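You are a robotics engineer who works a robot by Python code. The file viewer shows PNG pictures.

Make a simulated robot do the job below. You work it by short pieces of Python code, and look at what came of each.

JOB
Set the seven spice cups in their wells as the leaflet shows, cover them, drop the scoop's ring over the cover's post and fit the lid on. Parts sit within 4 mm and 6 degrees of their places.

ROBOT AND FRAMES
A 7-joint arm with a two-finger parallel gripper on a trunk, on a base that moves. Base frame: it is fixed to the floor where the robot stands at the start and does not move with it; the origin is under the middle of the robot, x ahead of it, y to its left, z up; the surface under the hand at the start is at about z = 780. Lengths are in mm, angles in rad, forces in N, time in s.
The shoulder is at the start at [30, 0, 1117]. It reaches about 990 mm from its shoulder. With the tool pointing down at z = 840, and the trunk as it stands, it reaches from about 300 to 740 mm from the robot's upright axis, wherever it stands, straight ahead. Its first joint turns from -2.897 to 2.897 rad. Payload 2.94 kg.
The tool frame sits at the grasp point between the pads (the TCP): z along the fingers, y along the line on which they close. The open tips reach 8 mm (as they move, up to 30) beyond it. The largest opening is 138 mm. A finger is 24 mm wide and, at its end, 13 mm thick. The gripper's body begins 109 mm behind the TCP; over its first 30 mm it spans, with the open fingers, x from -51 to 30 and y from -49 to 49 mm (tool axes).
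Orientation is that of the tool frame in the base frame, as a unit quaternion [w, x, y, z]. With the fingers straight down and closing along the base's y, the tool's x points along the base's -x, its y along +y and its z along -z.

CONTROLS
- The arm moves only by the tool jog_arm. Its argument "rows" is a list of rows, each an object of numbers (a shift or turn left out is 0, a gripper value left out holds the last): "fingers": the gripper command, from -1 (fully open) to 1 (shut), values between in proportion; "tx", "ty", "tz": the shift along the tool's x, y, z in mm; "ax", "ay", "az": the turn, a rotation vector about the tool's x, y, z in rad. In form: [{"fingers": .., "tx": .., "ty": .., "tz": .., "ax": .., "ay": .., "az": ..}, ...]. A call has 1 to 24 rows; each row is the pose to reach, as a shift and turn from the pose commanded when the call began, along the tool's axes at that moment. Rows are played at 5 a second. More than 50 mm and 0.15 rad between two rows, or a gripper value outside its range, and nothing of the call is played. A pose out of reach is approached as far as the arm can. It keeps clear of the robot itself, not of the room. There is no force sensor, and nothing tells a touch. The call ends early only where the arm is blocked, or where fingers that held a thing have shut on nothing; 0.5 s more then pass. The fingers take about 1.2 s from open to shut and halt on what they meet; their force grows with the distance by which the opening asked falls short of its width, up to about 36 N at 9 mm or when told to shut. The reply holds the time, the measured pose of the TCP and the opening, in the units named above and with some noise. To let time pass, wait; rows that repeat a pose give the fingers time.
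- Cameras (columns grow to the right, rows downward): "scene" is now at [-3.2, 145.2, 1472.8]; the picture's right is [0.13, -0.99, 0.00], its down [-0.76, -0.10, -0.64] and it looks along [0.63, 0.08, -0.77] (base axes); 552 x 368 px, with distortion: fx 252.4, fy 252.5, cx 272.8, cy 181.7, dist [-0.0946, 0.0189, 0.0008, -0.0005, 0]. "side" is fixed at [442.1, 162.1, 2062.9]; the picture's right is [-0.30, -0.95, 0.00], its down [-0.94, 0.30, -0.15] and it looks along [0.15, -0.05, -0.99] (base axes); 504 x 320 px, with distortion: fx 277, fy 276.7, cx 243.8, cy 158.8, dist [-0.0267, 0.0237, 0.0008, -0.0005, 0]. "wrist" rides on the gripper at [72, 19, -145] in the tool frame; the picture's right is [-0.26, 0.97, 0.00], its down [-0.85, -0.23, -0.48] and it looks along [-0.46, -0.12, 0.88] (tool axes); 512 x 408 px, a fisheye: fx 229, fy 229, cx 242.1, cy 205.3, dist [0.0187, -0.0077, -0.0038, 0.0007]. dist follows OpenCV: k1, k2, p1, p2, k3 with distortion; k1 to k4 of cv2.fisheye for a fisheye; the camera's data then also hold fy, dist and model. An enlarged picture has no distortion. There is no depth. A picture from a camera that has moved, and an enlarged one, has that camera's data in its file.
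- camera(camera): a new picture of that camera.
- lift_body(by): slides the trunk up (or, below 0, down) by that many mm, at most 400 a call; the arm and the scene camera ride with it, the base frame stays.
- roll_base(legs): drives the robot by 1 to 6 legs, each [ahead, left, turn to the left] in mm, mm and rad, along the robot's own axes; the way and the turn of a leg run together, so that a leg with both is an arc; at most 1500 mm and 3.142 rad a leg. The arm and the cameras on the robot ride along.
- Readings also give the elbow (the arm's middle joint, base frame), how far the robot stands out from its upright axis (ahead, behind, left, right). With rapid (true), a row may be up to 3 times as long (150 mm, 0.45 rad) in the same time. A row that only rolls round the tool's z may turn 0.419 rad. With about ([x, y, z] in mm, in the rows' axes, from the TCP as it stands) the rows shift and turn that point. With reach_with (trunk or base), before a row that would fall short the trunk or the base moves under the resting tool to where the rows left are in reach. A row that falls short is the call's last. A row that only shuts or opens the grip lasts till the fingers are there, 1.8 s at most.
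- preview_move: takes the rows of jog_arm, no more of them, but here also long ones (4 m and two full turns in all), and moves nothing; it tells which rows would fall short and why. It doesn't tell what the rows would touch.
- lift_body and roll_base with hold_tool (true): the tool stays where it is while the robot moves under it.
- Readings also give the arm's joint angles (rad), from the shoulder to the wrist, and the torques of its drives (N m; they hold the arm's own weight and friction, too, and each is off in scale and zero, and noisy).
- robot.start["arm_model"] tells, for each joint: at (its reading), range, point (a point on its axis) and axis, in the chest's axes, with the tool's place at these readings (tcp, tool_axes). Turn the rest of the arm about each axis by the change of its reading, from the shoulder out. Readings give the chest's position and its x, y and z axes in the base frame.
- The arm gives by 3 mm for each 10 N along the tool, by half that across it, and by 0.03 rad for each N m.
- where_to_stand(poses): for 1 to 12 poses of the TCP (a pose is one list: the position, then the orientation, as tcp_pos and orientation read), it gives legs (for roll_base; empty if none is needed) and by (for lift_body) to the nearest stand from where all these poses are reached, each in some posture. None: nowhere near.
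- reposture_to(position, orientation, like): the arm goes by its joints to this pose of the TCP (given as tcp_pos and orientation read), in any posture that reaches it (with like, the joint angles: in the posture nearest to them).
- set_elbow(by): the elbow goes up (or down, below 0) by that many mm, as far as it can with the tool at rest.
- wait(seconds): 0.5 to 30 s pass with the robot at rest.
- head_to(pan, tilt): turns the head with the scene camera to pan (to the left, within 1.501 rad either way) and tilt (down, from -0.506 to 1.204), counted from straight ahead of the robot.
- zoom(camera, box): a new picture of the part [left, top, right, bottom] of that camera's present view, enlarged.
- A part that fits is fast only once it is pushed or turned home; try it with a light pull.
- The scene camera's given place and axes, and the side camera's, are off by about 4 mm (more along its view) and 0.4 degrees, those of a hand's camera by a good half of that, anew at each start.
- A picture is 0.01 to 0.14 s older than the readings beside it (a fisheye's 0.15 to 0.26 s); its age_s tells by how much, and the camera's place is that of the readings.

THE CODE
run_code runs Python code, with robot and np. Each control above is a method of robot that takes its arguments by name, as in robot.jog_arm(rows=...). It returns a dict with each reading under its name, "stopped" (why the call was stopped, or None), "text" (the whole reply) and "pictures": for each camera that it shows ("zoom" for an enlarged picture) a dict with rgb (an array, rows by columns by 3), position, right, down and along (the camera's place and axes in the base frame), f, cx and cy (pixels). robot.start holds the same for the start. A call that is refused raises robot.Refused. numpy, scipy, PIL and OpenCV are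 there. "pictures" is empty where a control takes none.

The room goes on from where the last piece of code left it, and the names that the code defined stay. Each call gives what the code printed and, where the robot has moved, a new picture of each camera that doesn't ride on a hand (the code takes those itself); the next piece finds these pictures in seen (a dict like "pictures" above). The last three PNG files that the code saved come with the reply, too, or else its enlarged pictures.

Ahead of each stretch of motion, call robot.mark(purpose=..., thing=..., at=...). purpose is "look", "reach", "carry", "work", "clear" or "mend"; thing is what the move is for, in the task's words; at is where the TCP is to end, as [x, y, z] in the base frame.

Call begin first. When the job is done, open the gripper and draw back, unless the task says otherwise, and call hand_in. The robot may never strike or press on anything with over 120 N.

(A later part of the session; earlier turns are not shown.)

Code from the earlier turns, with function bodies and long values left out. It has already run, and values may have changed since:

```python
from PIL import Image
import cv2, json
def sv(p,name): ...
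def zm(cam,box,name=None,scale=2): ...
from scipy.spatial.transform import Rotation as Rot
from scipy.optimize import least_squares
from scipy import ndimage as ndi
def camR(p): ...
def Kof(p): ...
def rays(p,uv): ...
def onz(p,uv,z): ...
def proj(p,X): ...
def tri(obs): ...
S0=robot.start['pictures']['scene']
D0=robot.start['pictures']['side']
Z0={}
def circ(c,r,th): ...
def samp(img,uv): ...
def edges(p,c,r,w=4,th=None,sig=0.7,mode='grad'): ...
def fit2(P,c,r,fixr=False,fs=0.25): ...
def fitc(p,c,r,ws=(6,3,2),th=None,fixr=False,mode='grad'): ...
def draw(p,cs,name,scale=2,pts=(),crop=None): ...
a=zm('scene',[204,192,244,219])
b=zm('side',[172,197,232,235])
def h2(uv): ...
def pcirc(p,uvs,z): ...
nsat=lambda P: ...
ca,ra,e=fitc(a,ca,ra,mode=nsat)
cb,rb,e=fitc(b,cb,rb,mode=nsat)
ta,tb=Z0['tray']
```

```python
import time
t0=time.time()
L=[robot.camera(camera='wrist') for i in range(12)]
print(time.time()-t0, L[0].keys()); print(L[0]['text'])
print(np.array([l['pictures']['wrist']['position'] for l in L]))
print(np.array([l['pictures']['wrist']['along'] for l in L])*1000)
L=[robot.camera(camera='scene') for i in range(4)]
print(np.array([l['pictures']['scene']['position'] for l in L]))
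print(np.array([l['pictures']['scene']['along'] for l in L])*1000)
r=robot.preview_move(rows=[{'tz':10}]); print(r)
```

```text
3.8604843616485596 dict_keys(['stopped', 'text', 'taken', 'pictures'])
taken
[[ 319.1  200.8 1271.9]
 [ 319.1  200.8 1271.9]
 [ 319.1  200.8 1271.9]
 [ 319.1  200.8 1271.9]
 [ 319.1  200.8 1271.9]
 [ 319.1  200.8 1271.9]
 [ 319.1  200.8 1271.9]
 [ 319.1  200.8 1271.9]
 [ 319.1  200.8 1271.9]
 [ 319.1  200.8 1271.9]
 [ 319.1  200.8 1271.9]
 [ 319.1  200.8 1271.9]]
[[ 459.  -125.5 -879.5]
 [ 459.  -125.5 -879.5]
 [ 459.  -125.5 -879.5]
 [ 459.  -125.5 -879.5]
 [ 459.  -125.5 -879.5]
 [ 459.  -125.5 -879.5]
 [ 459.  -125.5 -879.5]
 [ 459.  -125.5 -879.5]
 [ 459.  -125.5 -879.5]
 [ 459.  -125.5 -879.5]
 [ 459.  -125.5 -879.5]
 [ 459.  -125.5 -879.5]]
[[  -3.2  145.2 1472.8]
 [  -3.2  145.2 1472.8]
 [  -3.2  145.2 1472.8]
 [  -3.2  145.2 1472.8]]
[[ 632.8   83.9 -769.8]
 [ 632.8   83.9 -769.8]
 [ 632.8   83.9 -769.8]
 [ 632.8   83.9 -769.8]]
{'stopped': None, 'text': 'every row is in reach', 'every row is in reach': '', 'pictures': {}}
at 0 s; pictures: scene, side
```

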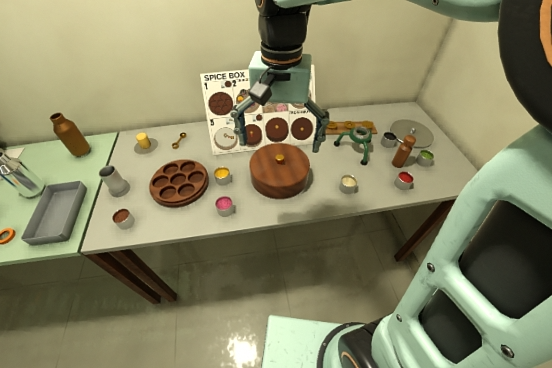

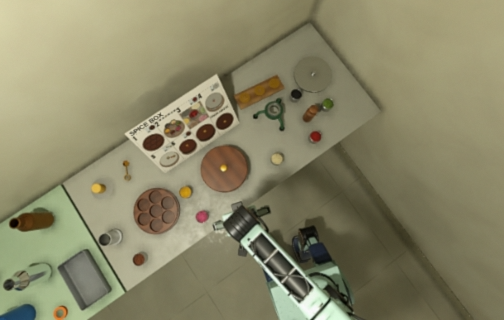

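```python
SZ={'scene':(552,368),'side':(504,320),'wrist':(512,408)}
def full(cam): return robot.camera(camera=cam)['pictures'][cam]
def zat(cam,X,rad,pf=None):
    pf=pf or full(cam); X=np.array(X,float); uv=proj(pf,X)[0]
    h=rad/np.linalg.norm(X-pf['position'])*pf['f']
    if cam!='wrist': h/=float(np.dot(pf['along'],(X-pf['position'])/np.linalg.norm(X-pf['position'])))
    W,H=SZ[cam]
    box=[max(0,uv[0]-h),max(0,uv[1]-h),min(W,uv[0]+h),min(H,uv[1]+h)]
    return zm(cam,[int(round(x)) for x in box])
CUP={'yellow':[563,400,807],'pink':[435.3,361.7,807],'brown':[342,677,807],'cream':[584.7,-41.5,807],'red':[627.7,-250.4,807],'green':[762,-362,807],'black':[849,-230,807]}
def fitcup(p,c,k,r=25.5,w0=5):
    pxmm=p['f']/np.linalg.norm(np.array(c)-p['position'])
    mode=nsat if k not in('black','cream') else (lambda P:P[...,2]) if k=='black' else (lambda P:-(P[...,0]-P[...,2])/(P[...,0]+20))
    return fitc(p,c,r,ws=(w0*pxmm,2*pxmm+1,pxmm+1,.5*pxmm+1),mode=mode)
def tile(p,cs,c0,half,size=300):
    uv=proj(p,c0)[0]; h=half*p['f']/np.dot(np.array(c0)-p['position'],p['along']); s=size/(2*h)
    M=np.array([[s,0,-(uv[0]-h)*s],[0,s,-(uv[1]-h)*s]]); im=cv2.warpAffine(p['rgb'],M,(size,size),flags=cv2.INTER_CUBIC)
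    for c,r in cs:
        for q in proj(p,circ(c,r,np.linspace(0,2*np.pi,40)))*s+M[:,2]: cv2.circle(im,(int(round(q[0])),int(round(q[1]))),1,(0,255,255),-1)
    return im
def sheet(ims,n,name):
    ims=list(ims)
    while len(ims)%n: ims.append(np.zeros_like(ims[0]))
    Image.fromarray(np.vstack([np.hstack(ims[i:i+n]) for i in range(0,len(ims),n)])).save(name)
OBS=[]
def addobs(tag,cam,k,p,c,r): OBS.append(dict(tag=tag,cam=cam,k=k,o=np.array(p['position'],float),c=np.array(c),r=r))
PF={}
ims=[]
for cam in SZ:
    pf=full(cam); PF[(0,cam)]=pf
    for k,c in CUP.items():
        if cam=='wrist' and k not in('pink','brown','cream'): continue
        p=zat(cam,c,70,pf); c2,r2,e=fitcup(p,c,k,w0=9); print(cam,k,c2,round(r2,2),round(e,3)); addobs(0,cam,k,p,c2,r2)
        ims.append(tile(p,[(c2,r2)],c2,45,220))
sheet(ims,6,'a.png')
```

```text
scene yellow [563.49 403.56 807.  ] 26.0 0.145
scene pink [435.68 362.45 807.  ] 25.69 0.051
scene brown [341.88 678.96 807.  ] 25.83 0.099
scene cream [583.68 -44.46 807.  ] 26.06 0.176
scene red [ 628.27 -251.41  807.  ] 25.82 0.109
scene green [ 761.69 -363.85  807.  ] 25.71 0.129
scene black [ 852.2  -232.07  807.  ] 25.88 0.077
side yellow [562.31 401.78 807.  ] 25.82 0.112
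side pink [435.45 361.1  807.  ] 25.39 0.05
side brown [342.45 675.09 807.  ] 25.6 0.085
side cream [582.63 -42.96 807.  ] 25.65 0.072
side red [ 627.04 -248.13  807.  ] 25.42 0.091
side green [ 759.24 -359.77  807.  ] 25.39 0.118
side black [ 849.45 -229.16  807.  ] 25.76 0.045
wrist pink [434.17 361.71 807.  ] 26.15 0.04
wrist brown [339.55 682.25 807.  ] 25.74 0.235
wrist cream [583.71 -52.27 807.  ] 26.54 0.134
at 0 s; pictures: a.png
```

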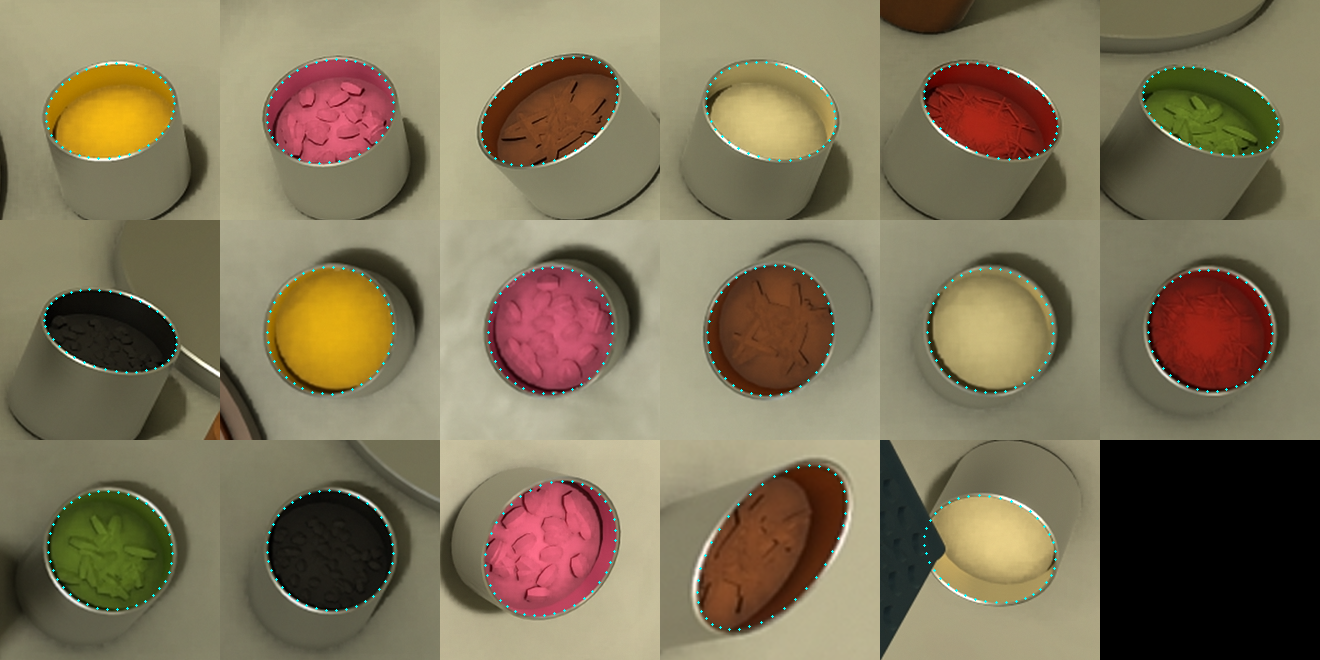

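```python
WA={'cream':0,'black':1,'yellow':2,'brown':3,'pink':4,'green':5}
def wellxy(T,i):
    if i==6: return np.array(T[:2],float)
    a=T[2]+i*np.pi/3; return np.array([T[0]+T[3]*np.cos(a),T[1]+T[3]*np.sin(a)])
pw=zat('wrist',[527,558,790],130,PF[(0,'wrist')])
print({a:b for a,b in pw.items() if a!='rgb'})
T=[526.5,557,np.radians(-15),64.5]
for nm,p in (('a.png',tb),('b.png',ta),('c.png',pw)):
    cs=[]
    for i in range(7):
        c,r,e=fitc(p,[*wellxy(T,i),790],29,ws=(6,3,2),mode=lambda P:P[...,0]); cs.append((c,r)); print(nm,i,c,round(r,2),round(e,2))
    draw(p,cs,nm)
```

```text
{'position': array([ 319.1,  200.8, 1271.9]), 'right': array([ 0.26,  0.96, -0.  ]), 'down': array([ 0.85, -0.23,  0.48]), 'along': array([ 0.46, -0.13, -0.88]), 'f': 604.4, 'cx': -320.1, 'cy': 468.9, 'age_s': 0.208}
a.png 0 [584.85 541.63 790.  ] 29.83 0.11
a.png 1 [565.76 600.87 790.  ] 29.05 0.17
a.png 2 [504.49 615.59 790.  ] 29.77 0.14
a.png 3 [461.79 569.31 790.  ] 29.8 0.07
a.png 4 [480.54 509.14 790.  ] 29.85 0.1
a.png 5 [542.02 495.26 790.  ] 29.83 0.08
a.png 6 [522.76 554.63 790.  ] 29.09 0.19
b.png 0 [587.81 544.48 790.  ] 28.56 0.08
b.png 1 [569.02 605.2  790.  ] 28.54 0.09
b.png 2 [507.17 619.26 790.  ] 28.6 0.1
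b.png 3 [464.07 572.59 790.  ] 28.62 0.09
b.png 4 [482.88 511.81 790.  ] 28.67 0.1
b.png 5 [544.75 497.79 790.  ] 28.64 0.1
b.png 6 [525.93 558.51 790.  ] 28.62 0.09
c.png 0 [587.49 545.62 790.  ] 29.05 0.09
c.png 1 [568.6  607.17 790.  ] 29.02 0.1
c.png 2 [505.78 621.62 790.  ] 29.05 0.09
c.png 3 [461.89 574.43 790.  ] 29.07 0.08
c.png 4 [480.86 512.6  790.  ] 29.26 0.15
c.png 5 [543.67 498.21 790.  ] 29.21 0.13
c.png 6 [524.71 559.98 790.  ] 29.09 0.1
at 0 s; pictures: a.png, b.png, c.png
```

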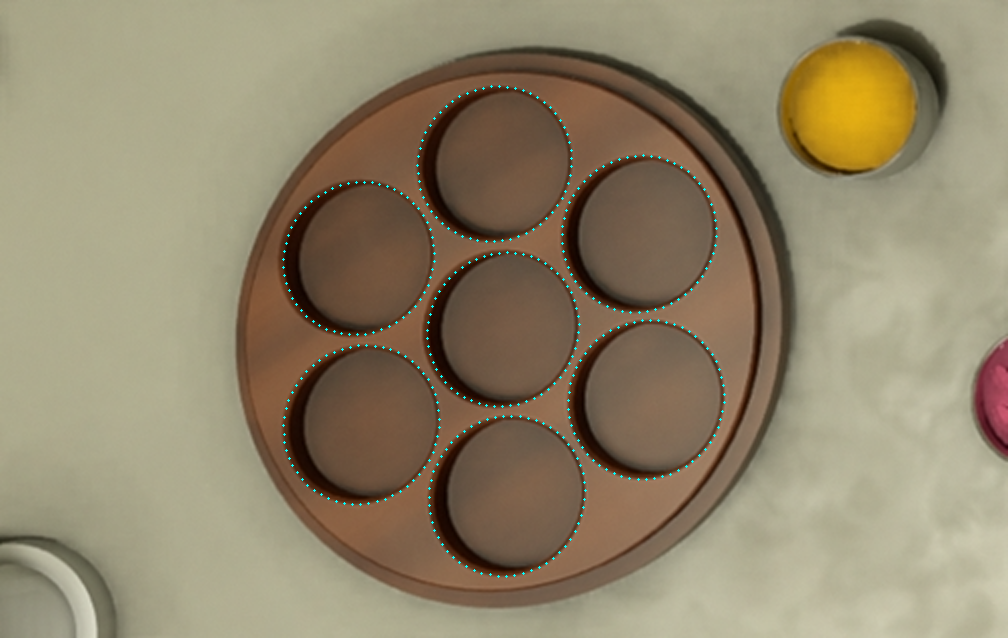

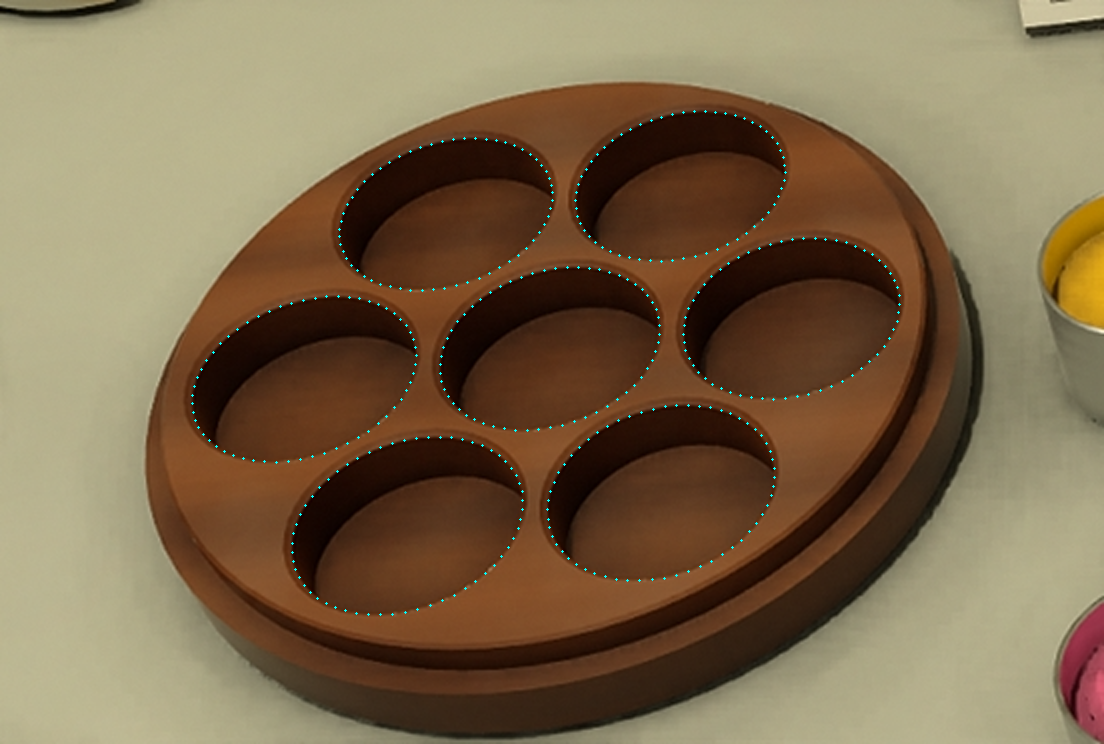

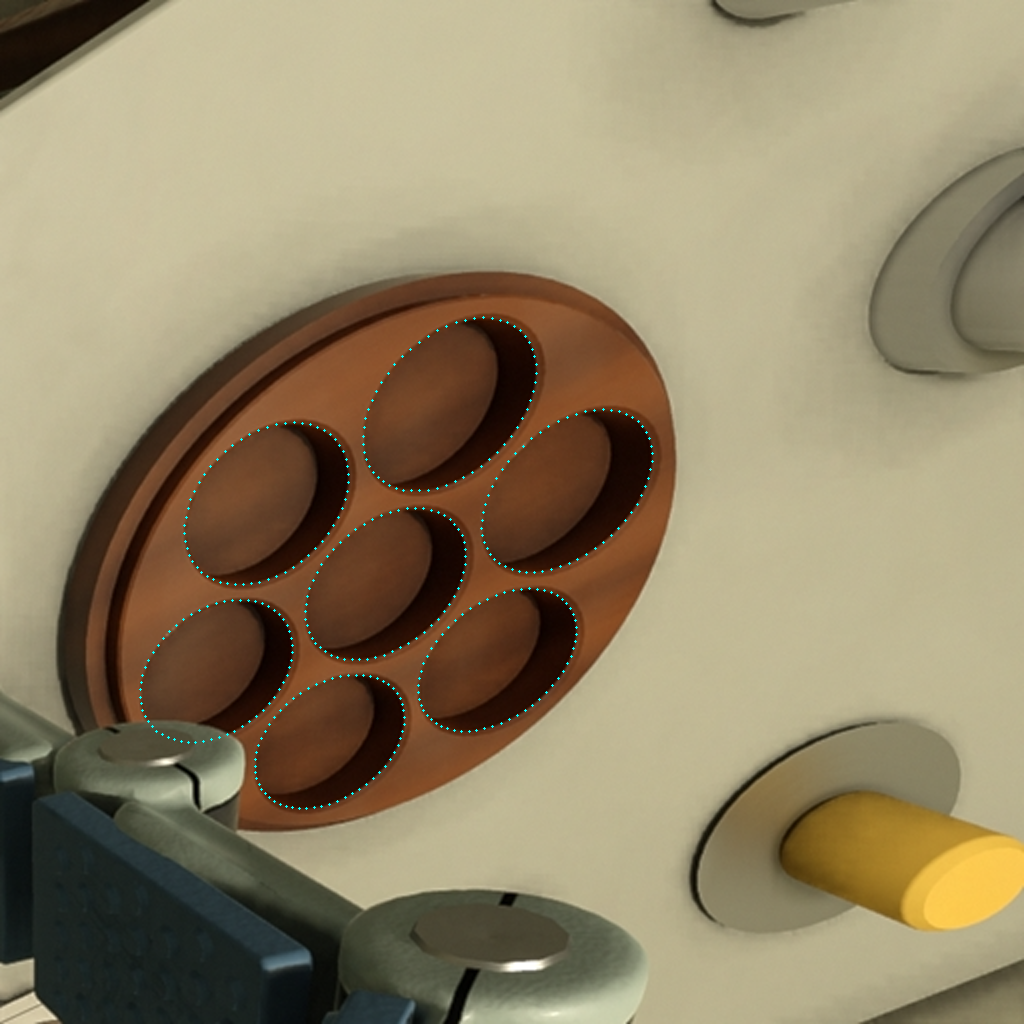

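```python
for cam,p in (('side',tb),('scene',ta),('wrist',pw)):
    for i in range(7):
        if cam=='side' and i in (1,6): continue
        c,r,e=fitc(p,[*wellxy(T,i),790],29,ws=(6,3,2),mode=lambda P:P[...,0]); addobs(0,cam,('w%d' if cam!='side' else 'W%d')%i,p,c,r)
PAR={'zr':[822.],'ri':[25.2],'T':[520,552,np.radians(-13),62.5],'zw':[805.],'rw':[28.],'scene':np.zeros(6),'side':np.zeros(6),'wrist':np.zeros(6)}
for k in CUP: PAR[k]=CUP[k][:2]
def corr(tag,cam,P=None):
    P=P or PAR; pf=PF[(tag,cam)]; R=camR(pf); d=np.array(P[cam])
    o=np.array(pf['position'])+R@d[:3]; dR=Rot.from_rotvec(R@d[3:]/1000).as_matrix()
    key='n_%s_%s'%(tag,cam)
    if key in P: n=np.array(P[key]); o=o+n[:3]; dR=Rot.from_rotvec(n[3:]/1000).as_matrix()@dR
    return o,dR
NS=[0.4,1.0]
def BA(verbose=True):
    for (tag,cam) in PF:
        if cam!='side' and any(o['tag']==tag and o['cam']==cam for o in OBS): PAR.setdefault('n_%s_%s'%(tag,cam),np.zeros(6))
    keys=list(PAR); idx=np.cumsum([0]+[len(PAR[k]) for k in keys])
    un=lambda x:{k:x[idx[i]:idx[i+1]] for i,k in enumerate(keys)}
    def f(x):
        P=un(x); res=[]; C={}
        for ob in OBS:
            kk=(ob['tag'],ob['cam'])
            if kk not in C: C[kk]=corr(*kk,P)
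            o,dR=C[kk]; k=ob['k']
            if k[0] in 'wW' and k[1:].isdigit(): X=np.r_[wellxy(P['T'],int(k[1])),P['zw'][0]+(1.5 if k[0]=='W' else 0)]; r=P['rw'][0]+(1.5 if k[0]=='W' else 0)
            else: X=np.r_[P[k],P['zr']]; r=P['ri'][0]
            v=dR@(ob['c']-ob['o']); s=(X[2]-o[2])/v[2]; dist=np.linalg.norm(v)
            sg=0.08+dist*0.00015
            res+=list((o+v*s-X)[:2]/sg)+[(ob['r']*s-r)/(sg*1.2)]
        for cam,(a,b) in {'scene':(4,6),'side':(4,6),'wrist':(2,3.5)}.items(): res+=list(P[cam]/[a*.7,a*.7,a*1.3,b,b,b])
        for k in keys:
            if k.startswith('n_'): res+=list(P[k]/np.repeat(NS,3))
        return np.array(res)
    s=least_squares(f,np.concatenate([np.array(PAR[k],float) for k in keys]),loss='soft_l1',f_scale=2,x_scale='jac')
    sd=un(np.sqrt(np.diag(np.linalg.pinv(s.jac.T@s.jac)))); PAR.update(un(s.x))
    if verbose:
        print('rms',np.sqrt(np.mean(s.fun**2)))
        for k in keys:
            if verbose>1 or not k.startswith('n_'): print(k,PAR[k],'+-',sd[k])
    return s
s=BA(2)
def fix(p,tag,cam):
    o,dR=corr(tag,cam); q=dict(p); q['position']=o
    for k in('right','down','along'): q[k]=dR@np.array(p[k])
    return q
a=zat('scene',[392,182+75,1127],45,PF[(0,'scene')]); draw(fix(a,0,'scene'),[],'a.png',pts=[[392+dx,182.5+69,1127-8] for dx in(-12,12)])
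b=zat('side',[392,182,1127],140,PF[(0,'side')]); draw(fix(b,0,'side'),[],'b.png',pts=[[392+dx,182.5+dy,1127-8] for dx in(-12,12) for dy in(-69,69)])
c=zat('wrist',[392,182-75,1127],35,PF[(0,'wrist')]); draw(fix(c,0,'wrist'),[],'c.png',pts=[[392+dx,182.5-69,1127-8] for dx in(-12,12)])
```

```text
rms 0.396339734748112
zr [820.69] +- [4.25]
ri [25.37] +- [0.18]
T [517.63 547.73  -0.22  62.18] +- [2.61 2.81 0.   0.4 ]
zw [806.68] +- [4.37]
rw [28.02] +- [0.19]
scene [ 0.72 -2.95 -0.26  0.14  1.68  0.9 ] +- [1.58 1.87 2.58 1.59 2.23 2.26]
side [-0.52  1.03 -2.04 -2.36  3.52  1.18] +- [2.3  2.47 4.52 2.35 2.18 2.67]
wrist [-0.17 -0.49  1.24 -0.49  1.77  0.18] +- [1.27 1.3  2.38 1.6  1.86 2.42]
yellow [556.4  397.09] +- [2.67 2.12]
pink [430.85 357.1 ] +- [2.12 1.83]
brown [339.1  667.93] +- [2.23 3.38]
cream [575.77 -43.3 ] +- [2.79 2.31]
red [ 619.42 -246.81] +- [3.19 3.42]
green [ 750.4  -357.65] +- [4.02 4.21]
black [ 839.66 -228.19] +- [4.43 3.56]
n_0_scene [ 0.04 -0.01  0.04 -0.02 -0.01 -0.05] +- [0.4  0.4  0.4  0.99 0.99 0.99]
n_0_wrist [-0.02 -0.01 -0.04  0.12 -0.07  0.05] +- [0.4  0.4  0.4  0.97 0.97 0.98]
at 0 s; pictures: a.png, b.png, c.png
```

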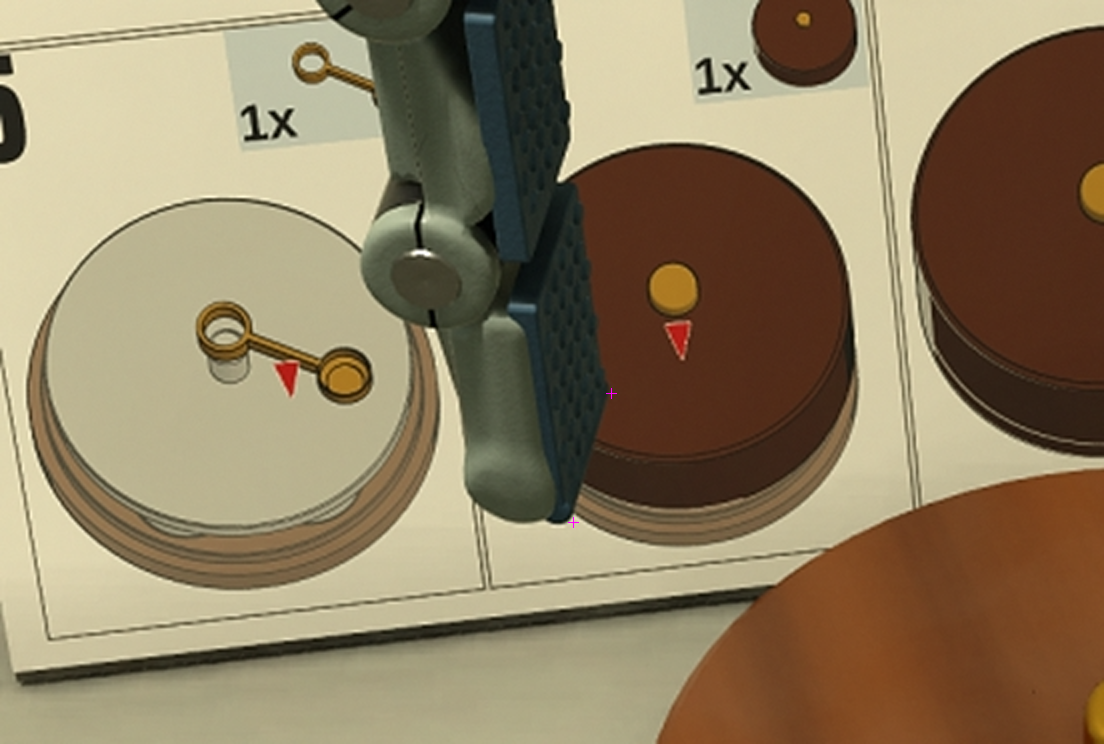

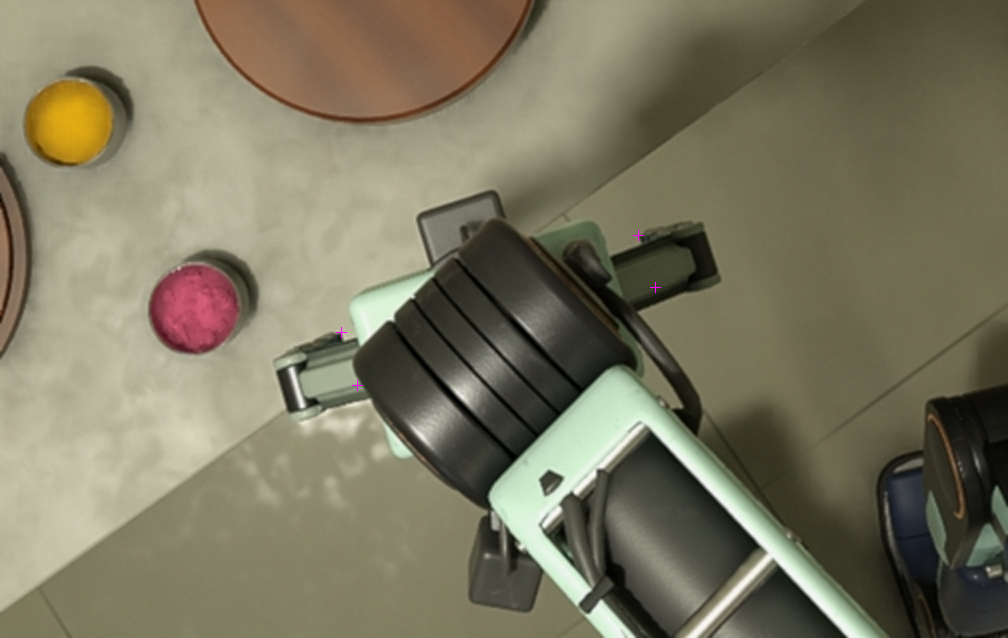

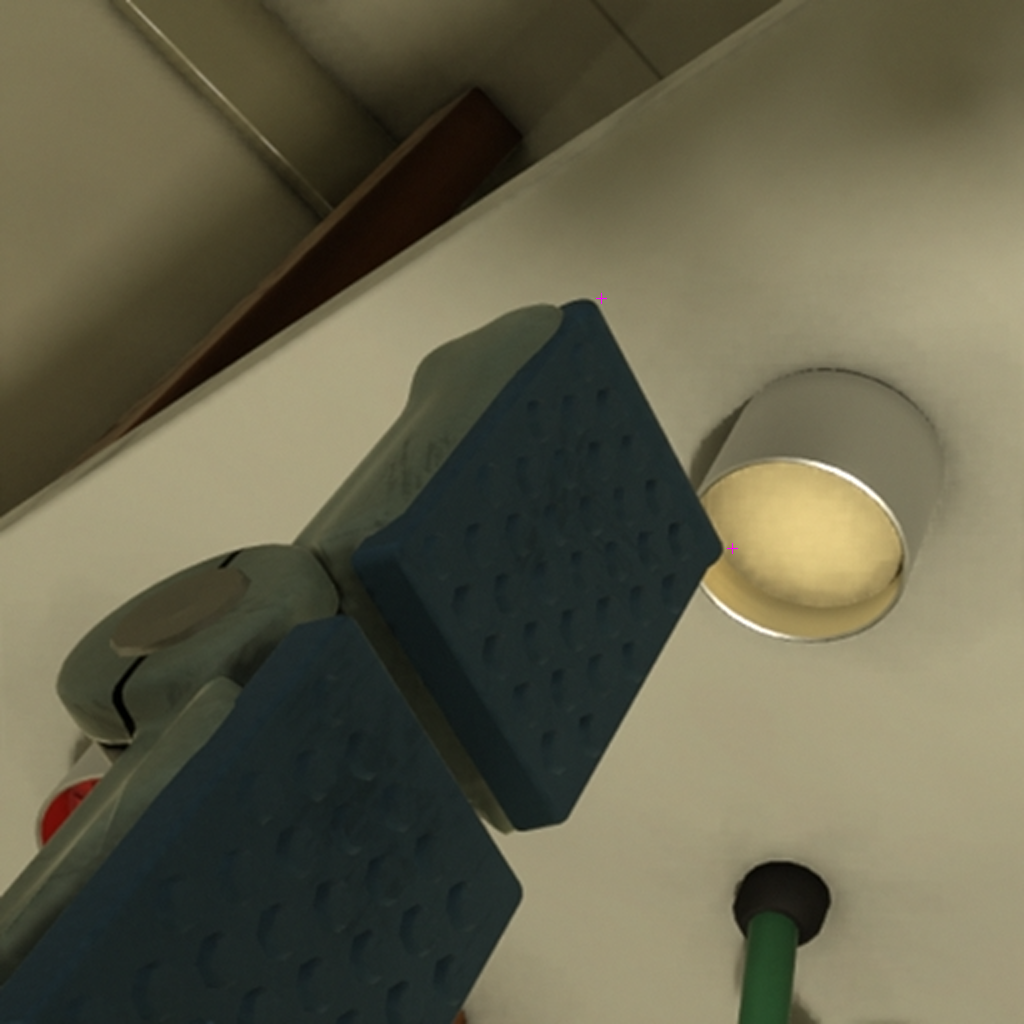

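```python
cv_s=fix(zat('scene',[918,-346,795],100,PF[(0,'scene')]),0,'scene'); draw(cv_s,[],'a.png')
kn_s=fix(zat('scene',[600,200,868],35,PF[(0,'scene')]),0,'scene'); draw(kn_s,[],'b.png')
sc_s=fix(zat('scene',[733,633,788],45,PF[(0,'scene')]),0,'scene'); draw(sc_s,[],'c.png')
```

```text
at 0 s; pictures: a.png, b.png, c.png
```

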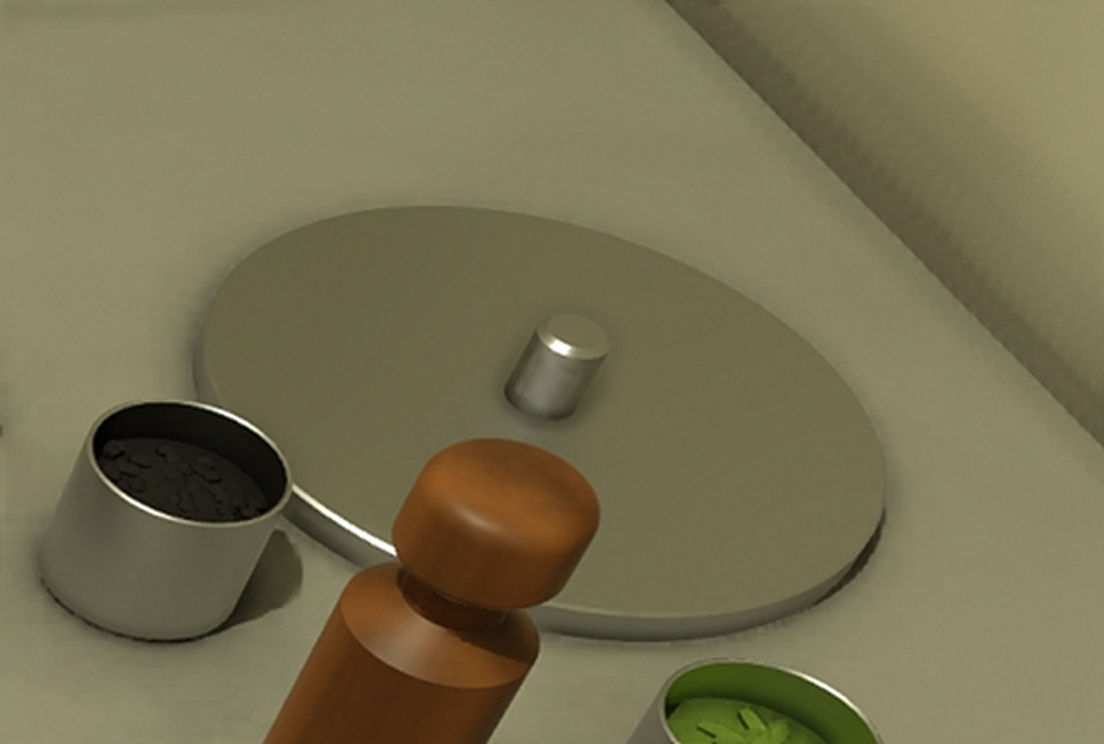

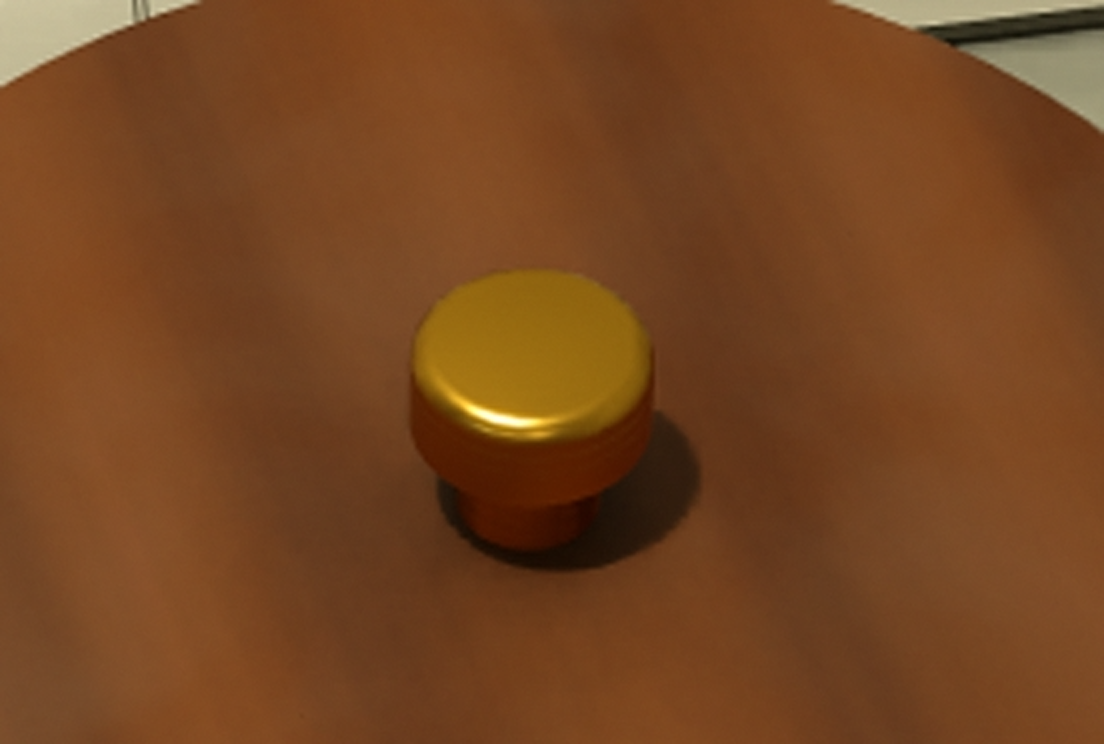

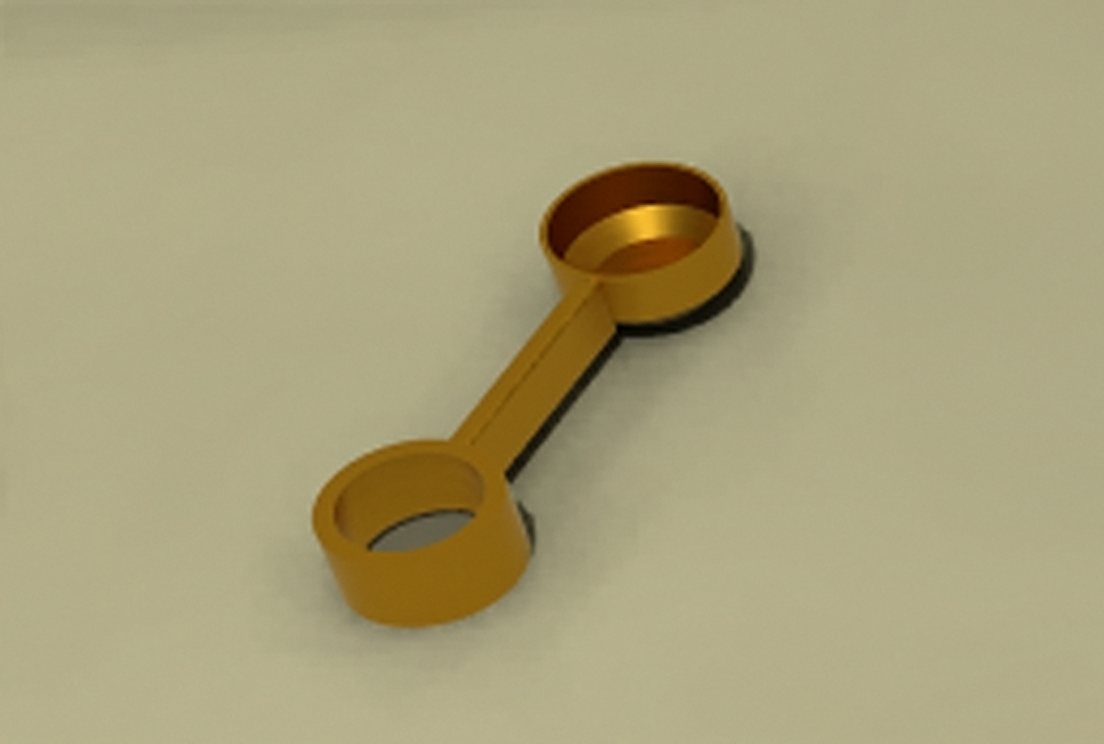

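```python
cv_d=fix(zat('side',[830,-300,795],190,PF[(0,'side')]),0,'side'); draw(cv_d,[],'a.png')
kn_d=fix(zat('side',[600,200,850],115,PF[(0,'side')]),0,'side'); draw(kn_d,[],'b.png')
sc_d=fix(zat('side',[733,633,788],60,PF[(0,'side')]),0,'side'); draw(sc_d,[],'c.png')
```

```text
at 0 s; pictures: a.png, b.png, c.png
```

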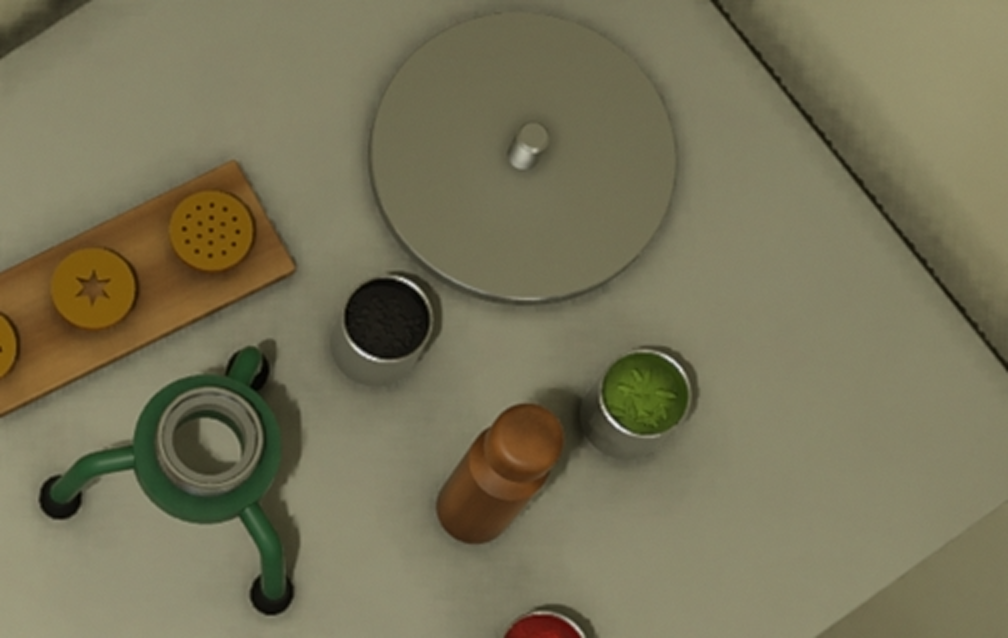

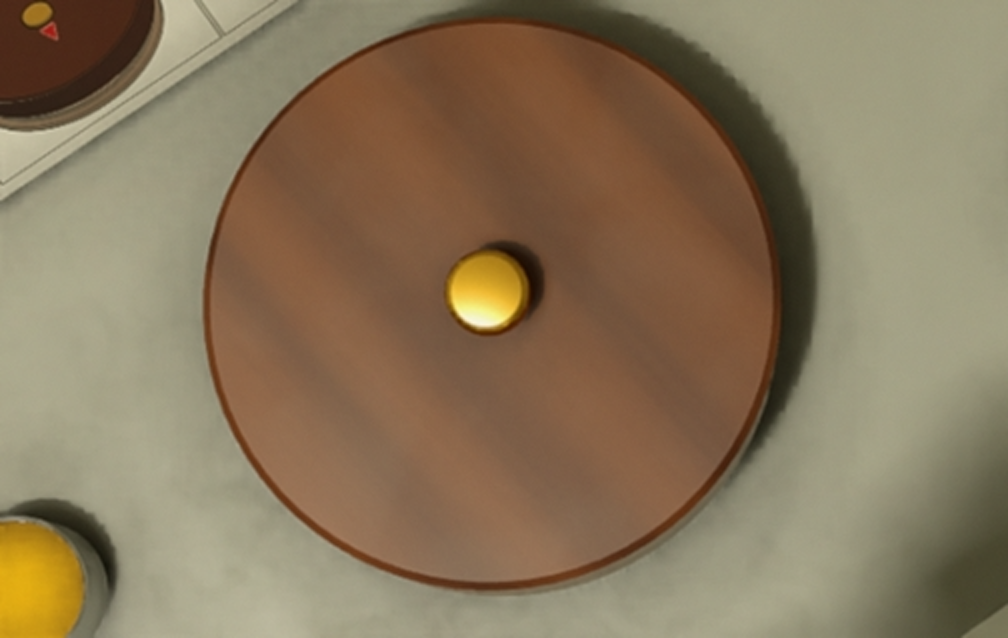

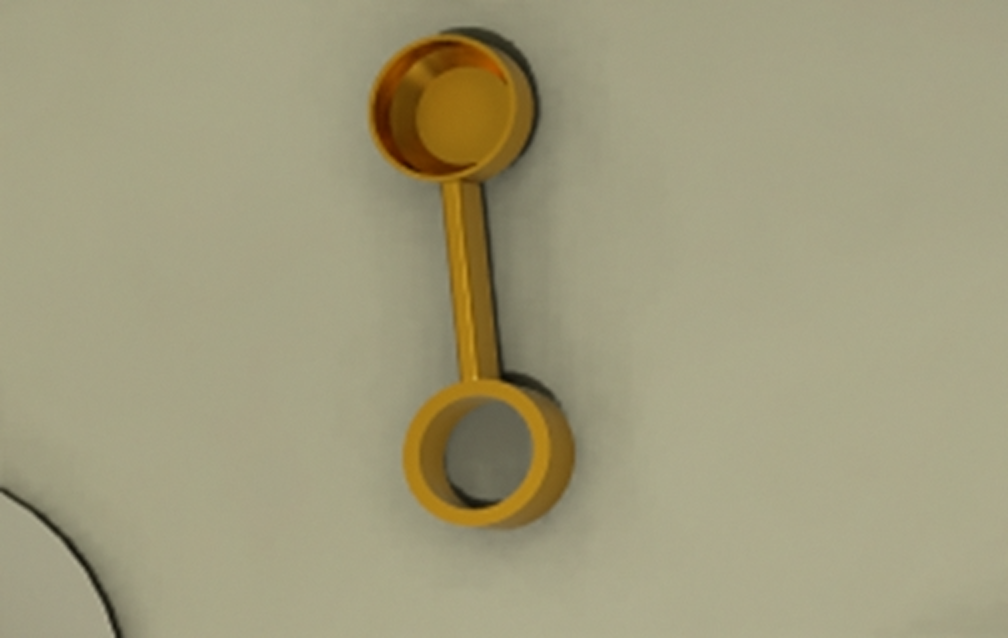

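```python
def two(pa,ua,pb,ub,z,name):
    ca,ra=pcirc(pa,ua,z); cb,rb=pcirc(pb,ub,z)
    X,e=tri([(pa,proj(pa,ca)[0]),(pb,proj(pb,cb)[0])])
    print(name,X,np.round(e,2),round(pcirc(pa,ua,X[2])[1],2),round(pcirc(pb,ub,X[2])[1],2)); return X
def coax(p,uv,c,name):
    c2,r=pcirc(p,uv,c[2]); o=p['position']; v=c2-o; s=np.dot(np.array(c[:2])-o[:2],v[:2])/np.dot(v[:2],v[:2]); print(name,o+v*s,round(r*s,2)); return o+v*s,r*s
cov=two(cv_s,[(203,345),(420,205),(700,264),(886,490),(670,615),(810,587),(300,487)],cv_d,[(371,150),(520,13),(676,160),(530,297)],790,'cover')
coax(cv_s,[(539,332),(568,313),(606,333),(577,349)],cov,'post top'); coax(cv_s,[(505,392),(520,410),(550,417),(577,402)],cov,'post base')
coax(cv_s,[(550,634),(660,642),(810,608),(882,525),(300,525),(193,370)],cov,'cover bottom')
kn=two(kn_s,[(412,365),(535,272),(655,365),(533,445)],kn_d,[(446,291),(488,249),(530,291),(488,334)],870,'knob')
coax(kn_s,[(412,420),(450,482),(530,506),(615,482),(653,420)],kn,'knob under'); coax(kn_s,[(458,500),(480,535),(528,550),(580,533),(599,500)],kn,'stem base')
la=fix(Z0['lid'][0],0,'scene')
lid=two(la,np.array([(109,162),(274,45),(438,162),(274,283)])*2,kn_d,[(204,303),(492,16),(780,303),(492,591)],850,'lid')
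coax(la,np.array([(119,245),(160,315),(272,351),(385,315),(426,250)])*2,lid,'lid bottom')
ring=two(sc_s,[(313,520),(430,440),(505,487),(385,566)],sc_d,[(403,453),(476,380),(549,453),(476,526)],790,'ring')
two(sc_s,[(334,516),(428,452),(484,490),(390,552)],sc_d,[(419,453),(476,396),(532,453),(476,509)],790,'ring in')
coax(sc_s,[(345,602),(410,627),(490,602),(530,545)],ring,'ring bottom')
bowl=two(sc_s,[(540,236),(650,161),(728,203),(610,279)],sc_d,[(370,107),(444,33),(518,107),(444,182)],790,'bowl')
mill=two(cv_s,[(410,485),(495,438),(599,505),(520,545)],cv_d,[(492,437),(528,403),(564,437),(528,470)],900,'mill')
print('mill base',pcirc(cv_d,[(437,508),(450,534),(475,543),(503,528)],780))
print('tripod',onz(cv_d,h2([(210,437)]),850),onz(cv_d,h2([(60,497),(272,595),(248,372)]),785))
Dc=fix(D0,0,'side'); Sc=fix(S0,0,'scene')
E=onz(Dc,[(127,292),(383,110),(310,20),(62,183)],780); print(E)
d=E[0]-E[1]; HD=np.arctan2(d[1],d[0])-np.pi/2; print(HD)
U=np.array([np.cos(HD),np.sin(HD)]);V=np.array([-U[1],U[0]])
uvf=lambda X:np.array([np.dot(X[:2],U),np.dot(X[:2],V)])
print([uvf(e) for e in E], uvf(onz(cv_d,h2([(900,575)]),780)))
for k,X in dict(cov=cov,lid=lid,ring=ring,bowl=bowl,mill=mill,tray=PAR['T'],**{k:PAR[k] for k in CUP}).items(): print(k,uvf(X))
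print('tube',tri([(Sc,(107,171)),(Dc,(105,239))]))
print('tripod top',tri([(Sc,(361,133)),(Dc,(274,108))]))
print('leaflet',[uvf(tri([(Sc,a),(Dc,b)])[0]) for a,b in (((201,73),(124,133)),((213,155),(165,173)),((316,64),(217,74)))])
```

```text
cover [ 925.18 -353.95  788.05] [0.32 0.32] 93.83 92.96
post top [ 925.72 -352.95  811.29] 9.04
post base [ 925.22 -353.88  788.26] 10.02
cover bottom [ 924.63 -354.98  779.33] 95.28
knob [601.65 199.04 873.96] [0.16 0.16] 14.91 14.96
knob under [601.64 199.11 863.36] 14.85
stem base [601.63 199.27 849.25] 8.79
lid [602.03 199.33 846.21] [0.14 0.14] 103.96 104.16
lid bottom [602.06 199.03 777.51] 103.71
ring [705.98 640.67 789.82] [0.28 0.28] 13.64 13.76
ring in [706.07 640.7  789.89] [0.28 0.28] 10.74 10.65
ring bottom [706.1  640.5  778.17] 13.88
bowl [771.52 630.61 789.95] [0.07 0.07] 13.9 14.15
mill [ 725.12 -250.41  909.02] [0.98 0.98] 20.46 19.29
mill base (array([ 724.38, -250.65,  780.  ]), np.float64(21.565771439543088))
tripod [794.2  -99.07 850.  ] [[ 804.92  -15.43  785.  ]
 [ 709.18 -116.96  785.  ]
 [ 844.87 -148.08  785.  ]]
[[ 218.17  767.7   780.  ]
 [ 649.55 -618.89  780.  ]
 [1209.32 -443.32  780.  ]
 [ 774.73  939.01  780.  ]]
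0.30161429239418447
[array([436.38, 668.23]), array([ 436.38, -783.91]), array([1023.04, -782.55]), array([1018.7 ,  666.48])] [ 437.43 -639.52]
cov [ 778.28 -612.8 ]
lid [634.07  11.5 ]
ring [864.43 402.03]
bowl [924.02 372.95]
mill [ 618.   -454.51]
tray [656.98 369.24]
yellow [649.24 213.88]
pink [517.48 212.99]
brown [522.21 537.05]
cream [ 536.92 -212.38]
red [ 518.14 -419.68]
green [ 610.28 -564.42]
black [ 733.97 -467.32]
tube (array([465.02, 759.01, 877.73]), [1.1539538365768451, 1.1539538365769346])
tripod top (array([796.96, -97.78, 854.69]), [1.557102482420269, 1.557102482420207])
leaflet [array([935.7 , 245.89]), array([782.34, 248.02]), array([ 928.78, -176.68])]
at 0 s; pictures: none, as the robot has not moved
```

```python
R0=np.diag([-1.,1,-1])
def Rpsi(deg): return Rot.from_euler('z',deg,degrees=True).as_matrix()@R0
def Rq(q): return Rot.from_quat([q[1],q[2],q[3],q[0]]).as_matrix()
def psiof(R): return np.degrees(np.arctan2(-R[1,0],-R[0,0]))
def fw(w): return float(np.clip(1-2*w/138,-1,1))
ST={'last':robot.start,'w':138.}
def rep(r):
    ST['last']=r; R=Rq(r['orientation'])
    print('t',r['time_s'],'stop',r['stopped'],'tcp',r['tcp_pos'],'psi %.2f'%psiof(R),'tilt',R[:2,2]*1000,'w',r['gripper_width'],'| cmd',ST.get('p'),'%.1f'%ST.get('psi',0),'| base',r['robot x, y, heading'],'chest',r['chest position'])
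    print('    q',r['joint angles'],'tau',r['joint torques'])
    return r
def stand(u,v,hd=None):
    hd=HD if hd is None else hd
    x,y,h=ST['last']['robot x, y, heading']; g=u*U+v*V; dth=hd-h; a=h+dth/2
    d=np.array([[np.cos(a),np.sin(a)],[-np.sin(a),np.cos(a)]])@(g-[x,y])/np.sinc(dth/2/np.pi)
    r=robot.roll_base(legs=[[float(d[0]),float(d[1]),float(dth)]])
    ST['p']=np.array(r['tcp_pos'],float); ST['psi']=psiof(Rq(r['orientation']))
    rep(r); print('    stand',uvf(r['robot x, y, heading'])); return r
def dense(W,rad):
    W=np.array(W,float); out=[W[0]]; t=np.linspace(0,1,30)[1:,None]
    for i in range(1,len(W)-1):
        l0=np.linalg.norm((W[i]-W[i-1])[:3]); l1=np.linalg.norm((W[i+1]-W[i])[:3])
        a=W[i]+(W[i-1]-W[i])*min(rad/max(l0,1e-6),.5 if i>1 else .8); b=W[i]+(W[i+1]-W[i])*min(rad/max(l1,1e-6),.5 if i<len(W)-2 else .8)
        out+=list(out[-1]+(a-out[-1])*t); out+=list((1-t)**2*a+2*t*(1-t)*W[i]+t**2*b)
    out+=list(out[-1]+(W[-1]-out[-1])*t); return np.array(out)
def plan(wps,step=44,rad=40,ramp=2.0):
    W=[[*ST['p'],ST['psi'],ST['w']]]
    for w in wps: W.append(list(w)+W[-1][len(w):])
    Dn=dense(W,rad); dd=np.diff(Dn,axis=0)
    c=np.r_[0,np.cumsum(np.maximum(np.linalg.norm(dd[:,:3],axis=1)/step,np.radians(abs(dd[:,3]))/.14)+1e-9)]
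    n=1
    while True:
        k=np.arange(n)+.5; v=np.minimum(1,np.minimum(k,n-k)/ramp)
        if v.sum()>=c[-1]: break
        n+=1
    s=np.cumsum(v)/v.sum()*c[-1]
    return np.array([np.interp(s,c,Dn[:,j]) for j in range(5)]).T
def torows(P):
    R=Rpsi(ST['psi']); rows=[]
    for q in P:
        t=R.T@(q[:3]-ST['p']); rows.append(dict(tx=float(t[0]),ty=float(t[1]),tz=float(t[2]),az=float(-np.radians(q[3]-ST['psi'])),fingers=fw(q[4])))
    return rows
def play(P):
    P=np.array(P,float)
    for ch in np.array_split(P,int(np.ceil(len(P)/24))):
        rows=torows(ch); pv=robot.preview_move(rows=rows)
        if 'every row is in reach' not in pv['text']: raise RuntimeError(pv['text'])
        r=robot.jog_arm(rows=rows); ST['p']=ch[-1,:3].copy(); ST['psi']=ch[-1,3]; ST['w']=ch[-1,4]; rep(r)
        if r['stopped']: raise RuntimeError(r['text'])
    return r
def go(wps,grip=None,**kw):
    P=plan(wps,**kw)
    if grip is not None: P=np.vstack([P,np.r_[P[-1,:4],grip]])
    return play(P)
def mark(pu,th,at): robot.mark(purpose=pu,thing=th,at=[float(x) for x in at[:3]])
mark('reach','pink spice cup',[*PAR['pink'],835])
r=stand(135,100); print(r['text']); print(r['pictures'].keys())
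def obs_all(tag,cam,cups=(),wells=(),name=None,w0=4,zw=None):
    pf=full(cam); PF[(tag,cam)]=pf; ims=[]; o,dR=corr(tag,cam); out={}
    def raw(X):
        v=dR.T@(np.array(X)-o); return pf['position']+v
    for k in cups:
        X=np.r_[PAR[k],PAR['zr']]; c=raw(X); p=zat(cam,c,45,pf); c2,r2,e=fitcup(p,c,k,r=PAR['ri'][0],w0=w0)
        print(cam,k,'d',(c2-c)[:2],round(r2,2),round(e,3)); ims.append(tile(p,[(c2,r2)],c2,45,260)); out[k]=(p,c2,r2,e)
    for i in wells:
        X=np.r_[wellxy(PAR['T'],i),PAR['zw']]; c=raw(X); p=zat(cam,c,45,pf); m=p['f']/np.linalg.norm(c-p['position'])
        c2,r2,e=fitc(p,c,PAR['rw'][0],ws=(w0*m,1.5*m,.7*m+1,.4*m+1),mode=lambda P:np.log(P[...,0]+10))
        print(cam,'w%d'%i,'d',(c2-c)[:2],round(r2,2),round(e,3)); ims.append(tile(p,[(c2,r2)],c2,45,260)); out['w%d'%i]=(p,c2,r2,e)
    if name: sheet(ims,5,name)
    return out
def keep(tag,cam,out,ks=None):
    for k in (ks or out): addobs(tag,cam,k,*out[k][:3])
o1s=obs_all(1,'scene',cups=list(CUP),wells=range(7),name='a.png')
o1w=obs_all(1,'wrist',cups=['pink','yellow','brown','cream'],wells=range(7),name='b.png')
```

```text
t 1.9 stop None tcp [416.2, 427.3, 1126.9] psi 17.49 tilt [0. 0.] w 138.1 | cmd [ 416.2  427.3 1126.9] 17.5 | base [96.2, 132.6, 0.306] chest [96.9, 135.2, 1116.9]
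    q [-0.461, 0.077, 0.009, 1.805, -0.002, 1.26, 0.468] tau [0.41, -9.86, -0.05, -5.4, 0.06, -0.06, 0.12]
    stand [131.25  98.04]
time_s: 1.9
tcp_pos: [416.2, 427.3, 1126.9]
orientation: [0.0, -0.152, 0.988, 0.0]
gripper_width: 138.1
joint angles: [-0.461, 0.077, 0.009, 1.805, -0.002, 1.26, 0.468]
joint torques: [0.41, -9.86, -0.05, -5.4, 0.06, -0.06, 0.12]
elbow: [170.5, 188.2, 1472.8]
trunk travel left (down, up): [-337.0, 116.0]
robot x, y, heading: [96.2, 132.6, 0.306]
stands out: [443.0, 283.0, 283.0, 283.0]
chest position: [96.9, 135.2, 1116.9]
chest axes: [[0.9538, 0.3004, -0.0001], [-0.3004, 0.9538, -0.0001], [0.0001, 0.0002, 1.0]]
head pan, tilt: [0.133, 0.878]
dict_keys([])
scene yellow d [-0.47 -0.51] 25.61 0.068
scene pink d [-0.38 -0.49] 25.3 0.082
scene brown d [-0.29 -0.41] 25.45 0.058
scene cream d [-0.03 -0.42] 25.59 0.18
scene red d [-1.58  0.59] 25.73 0.312
scene green d [ 0.7  -0.52] 25.61 0.297
scene black d [ 0.27 -1.21] 25.24 0.29
scene w0 d [-0.68 -0.46] 27.97 0.105
scene w1 d [-0.67 -0.51] 27.95 0.08
scene w2 d [-0.65 -0.6 ] 27.99 0.105
scene w3 d [-0.67 -0.58] 28.07 0.106
scene w4 d [-0.7  -0.53] 28.13 0.121
scene w5 d [-0.68 -0.43] 28.04 0.112
scene w6 d [-0.7  -0.52] 28.02 0.117
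wrist pink d [-0.6   0.09] 25.29 0.048
wrist yellow d [-0.34  0.23] 25.64 0.056
wrist brown d [-0.44  0.83] 25.54 0.052
wrist cream d [-0.62  0.03] 25.71 0.111
wrist w0 d [-0.65  0.31] 28.28 0.139
wrist w1 d [-0.54  0.29] 28.25 0.144
wrist w2 d [-0.54  0.21] 28.31 0.152
wrist w3 d [-0.67  0.06] 28.41 0.127
wrist w4 d [-0.8   0.08] 28.46 0.15
wrist w5 d [-0.8   0.19] 28.35 0.152
wrist w6 d [-0.67  0.18] 28.35 0.145
at 2 s; pictures: scene, side, a.png, b.png
```

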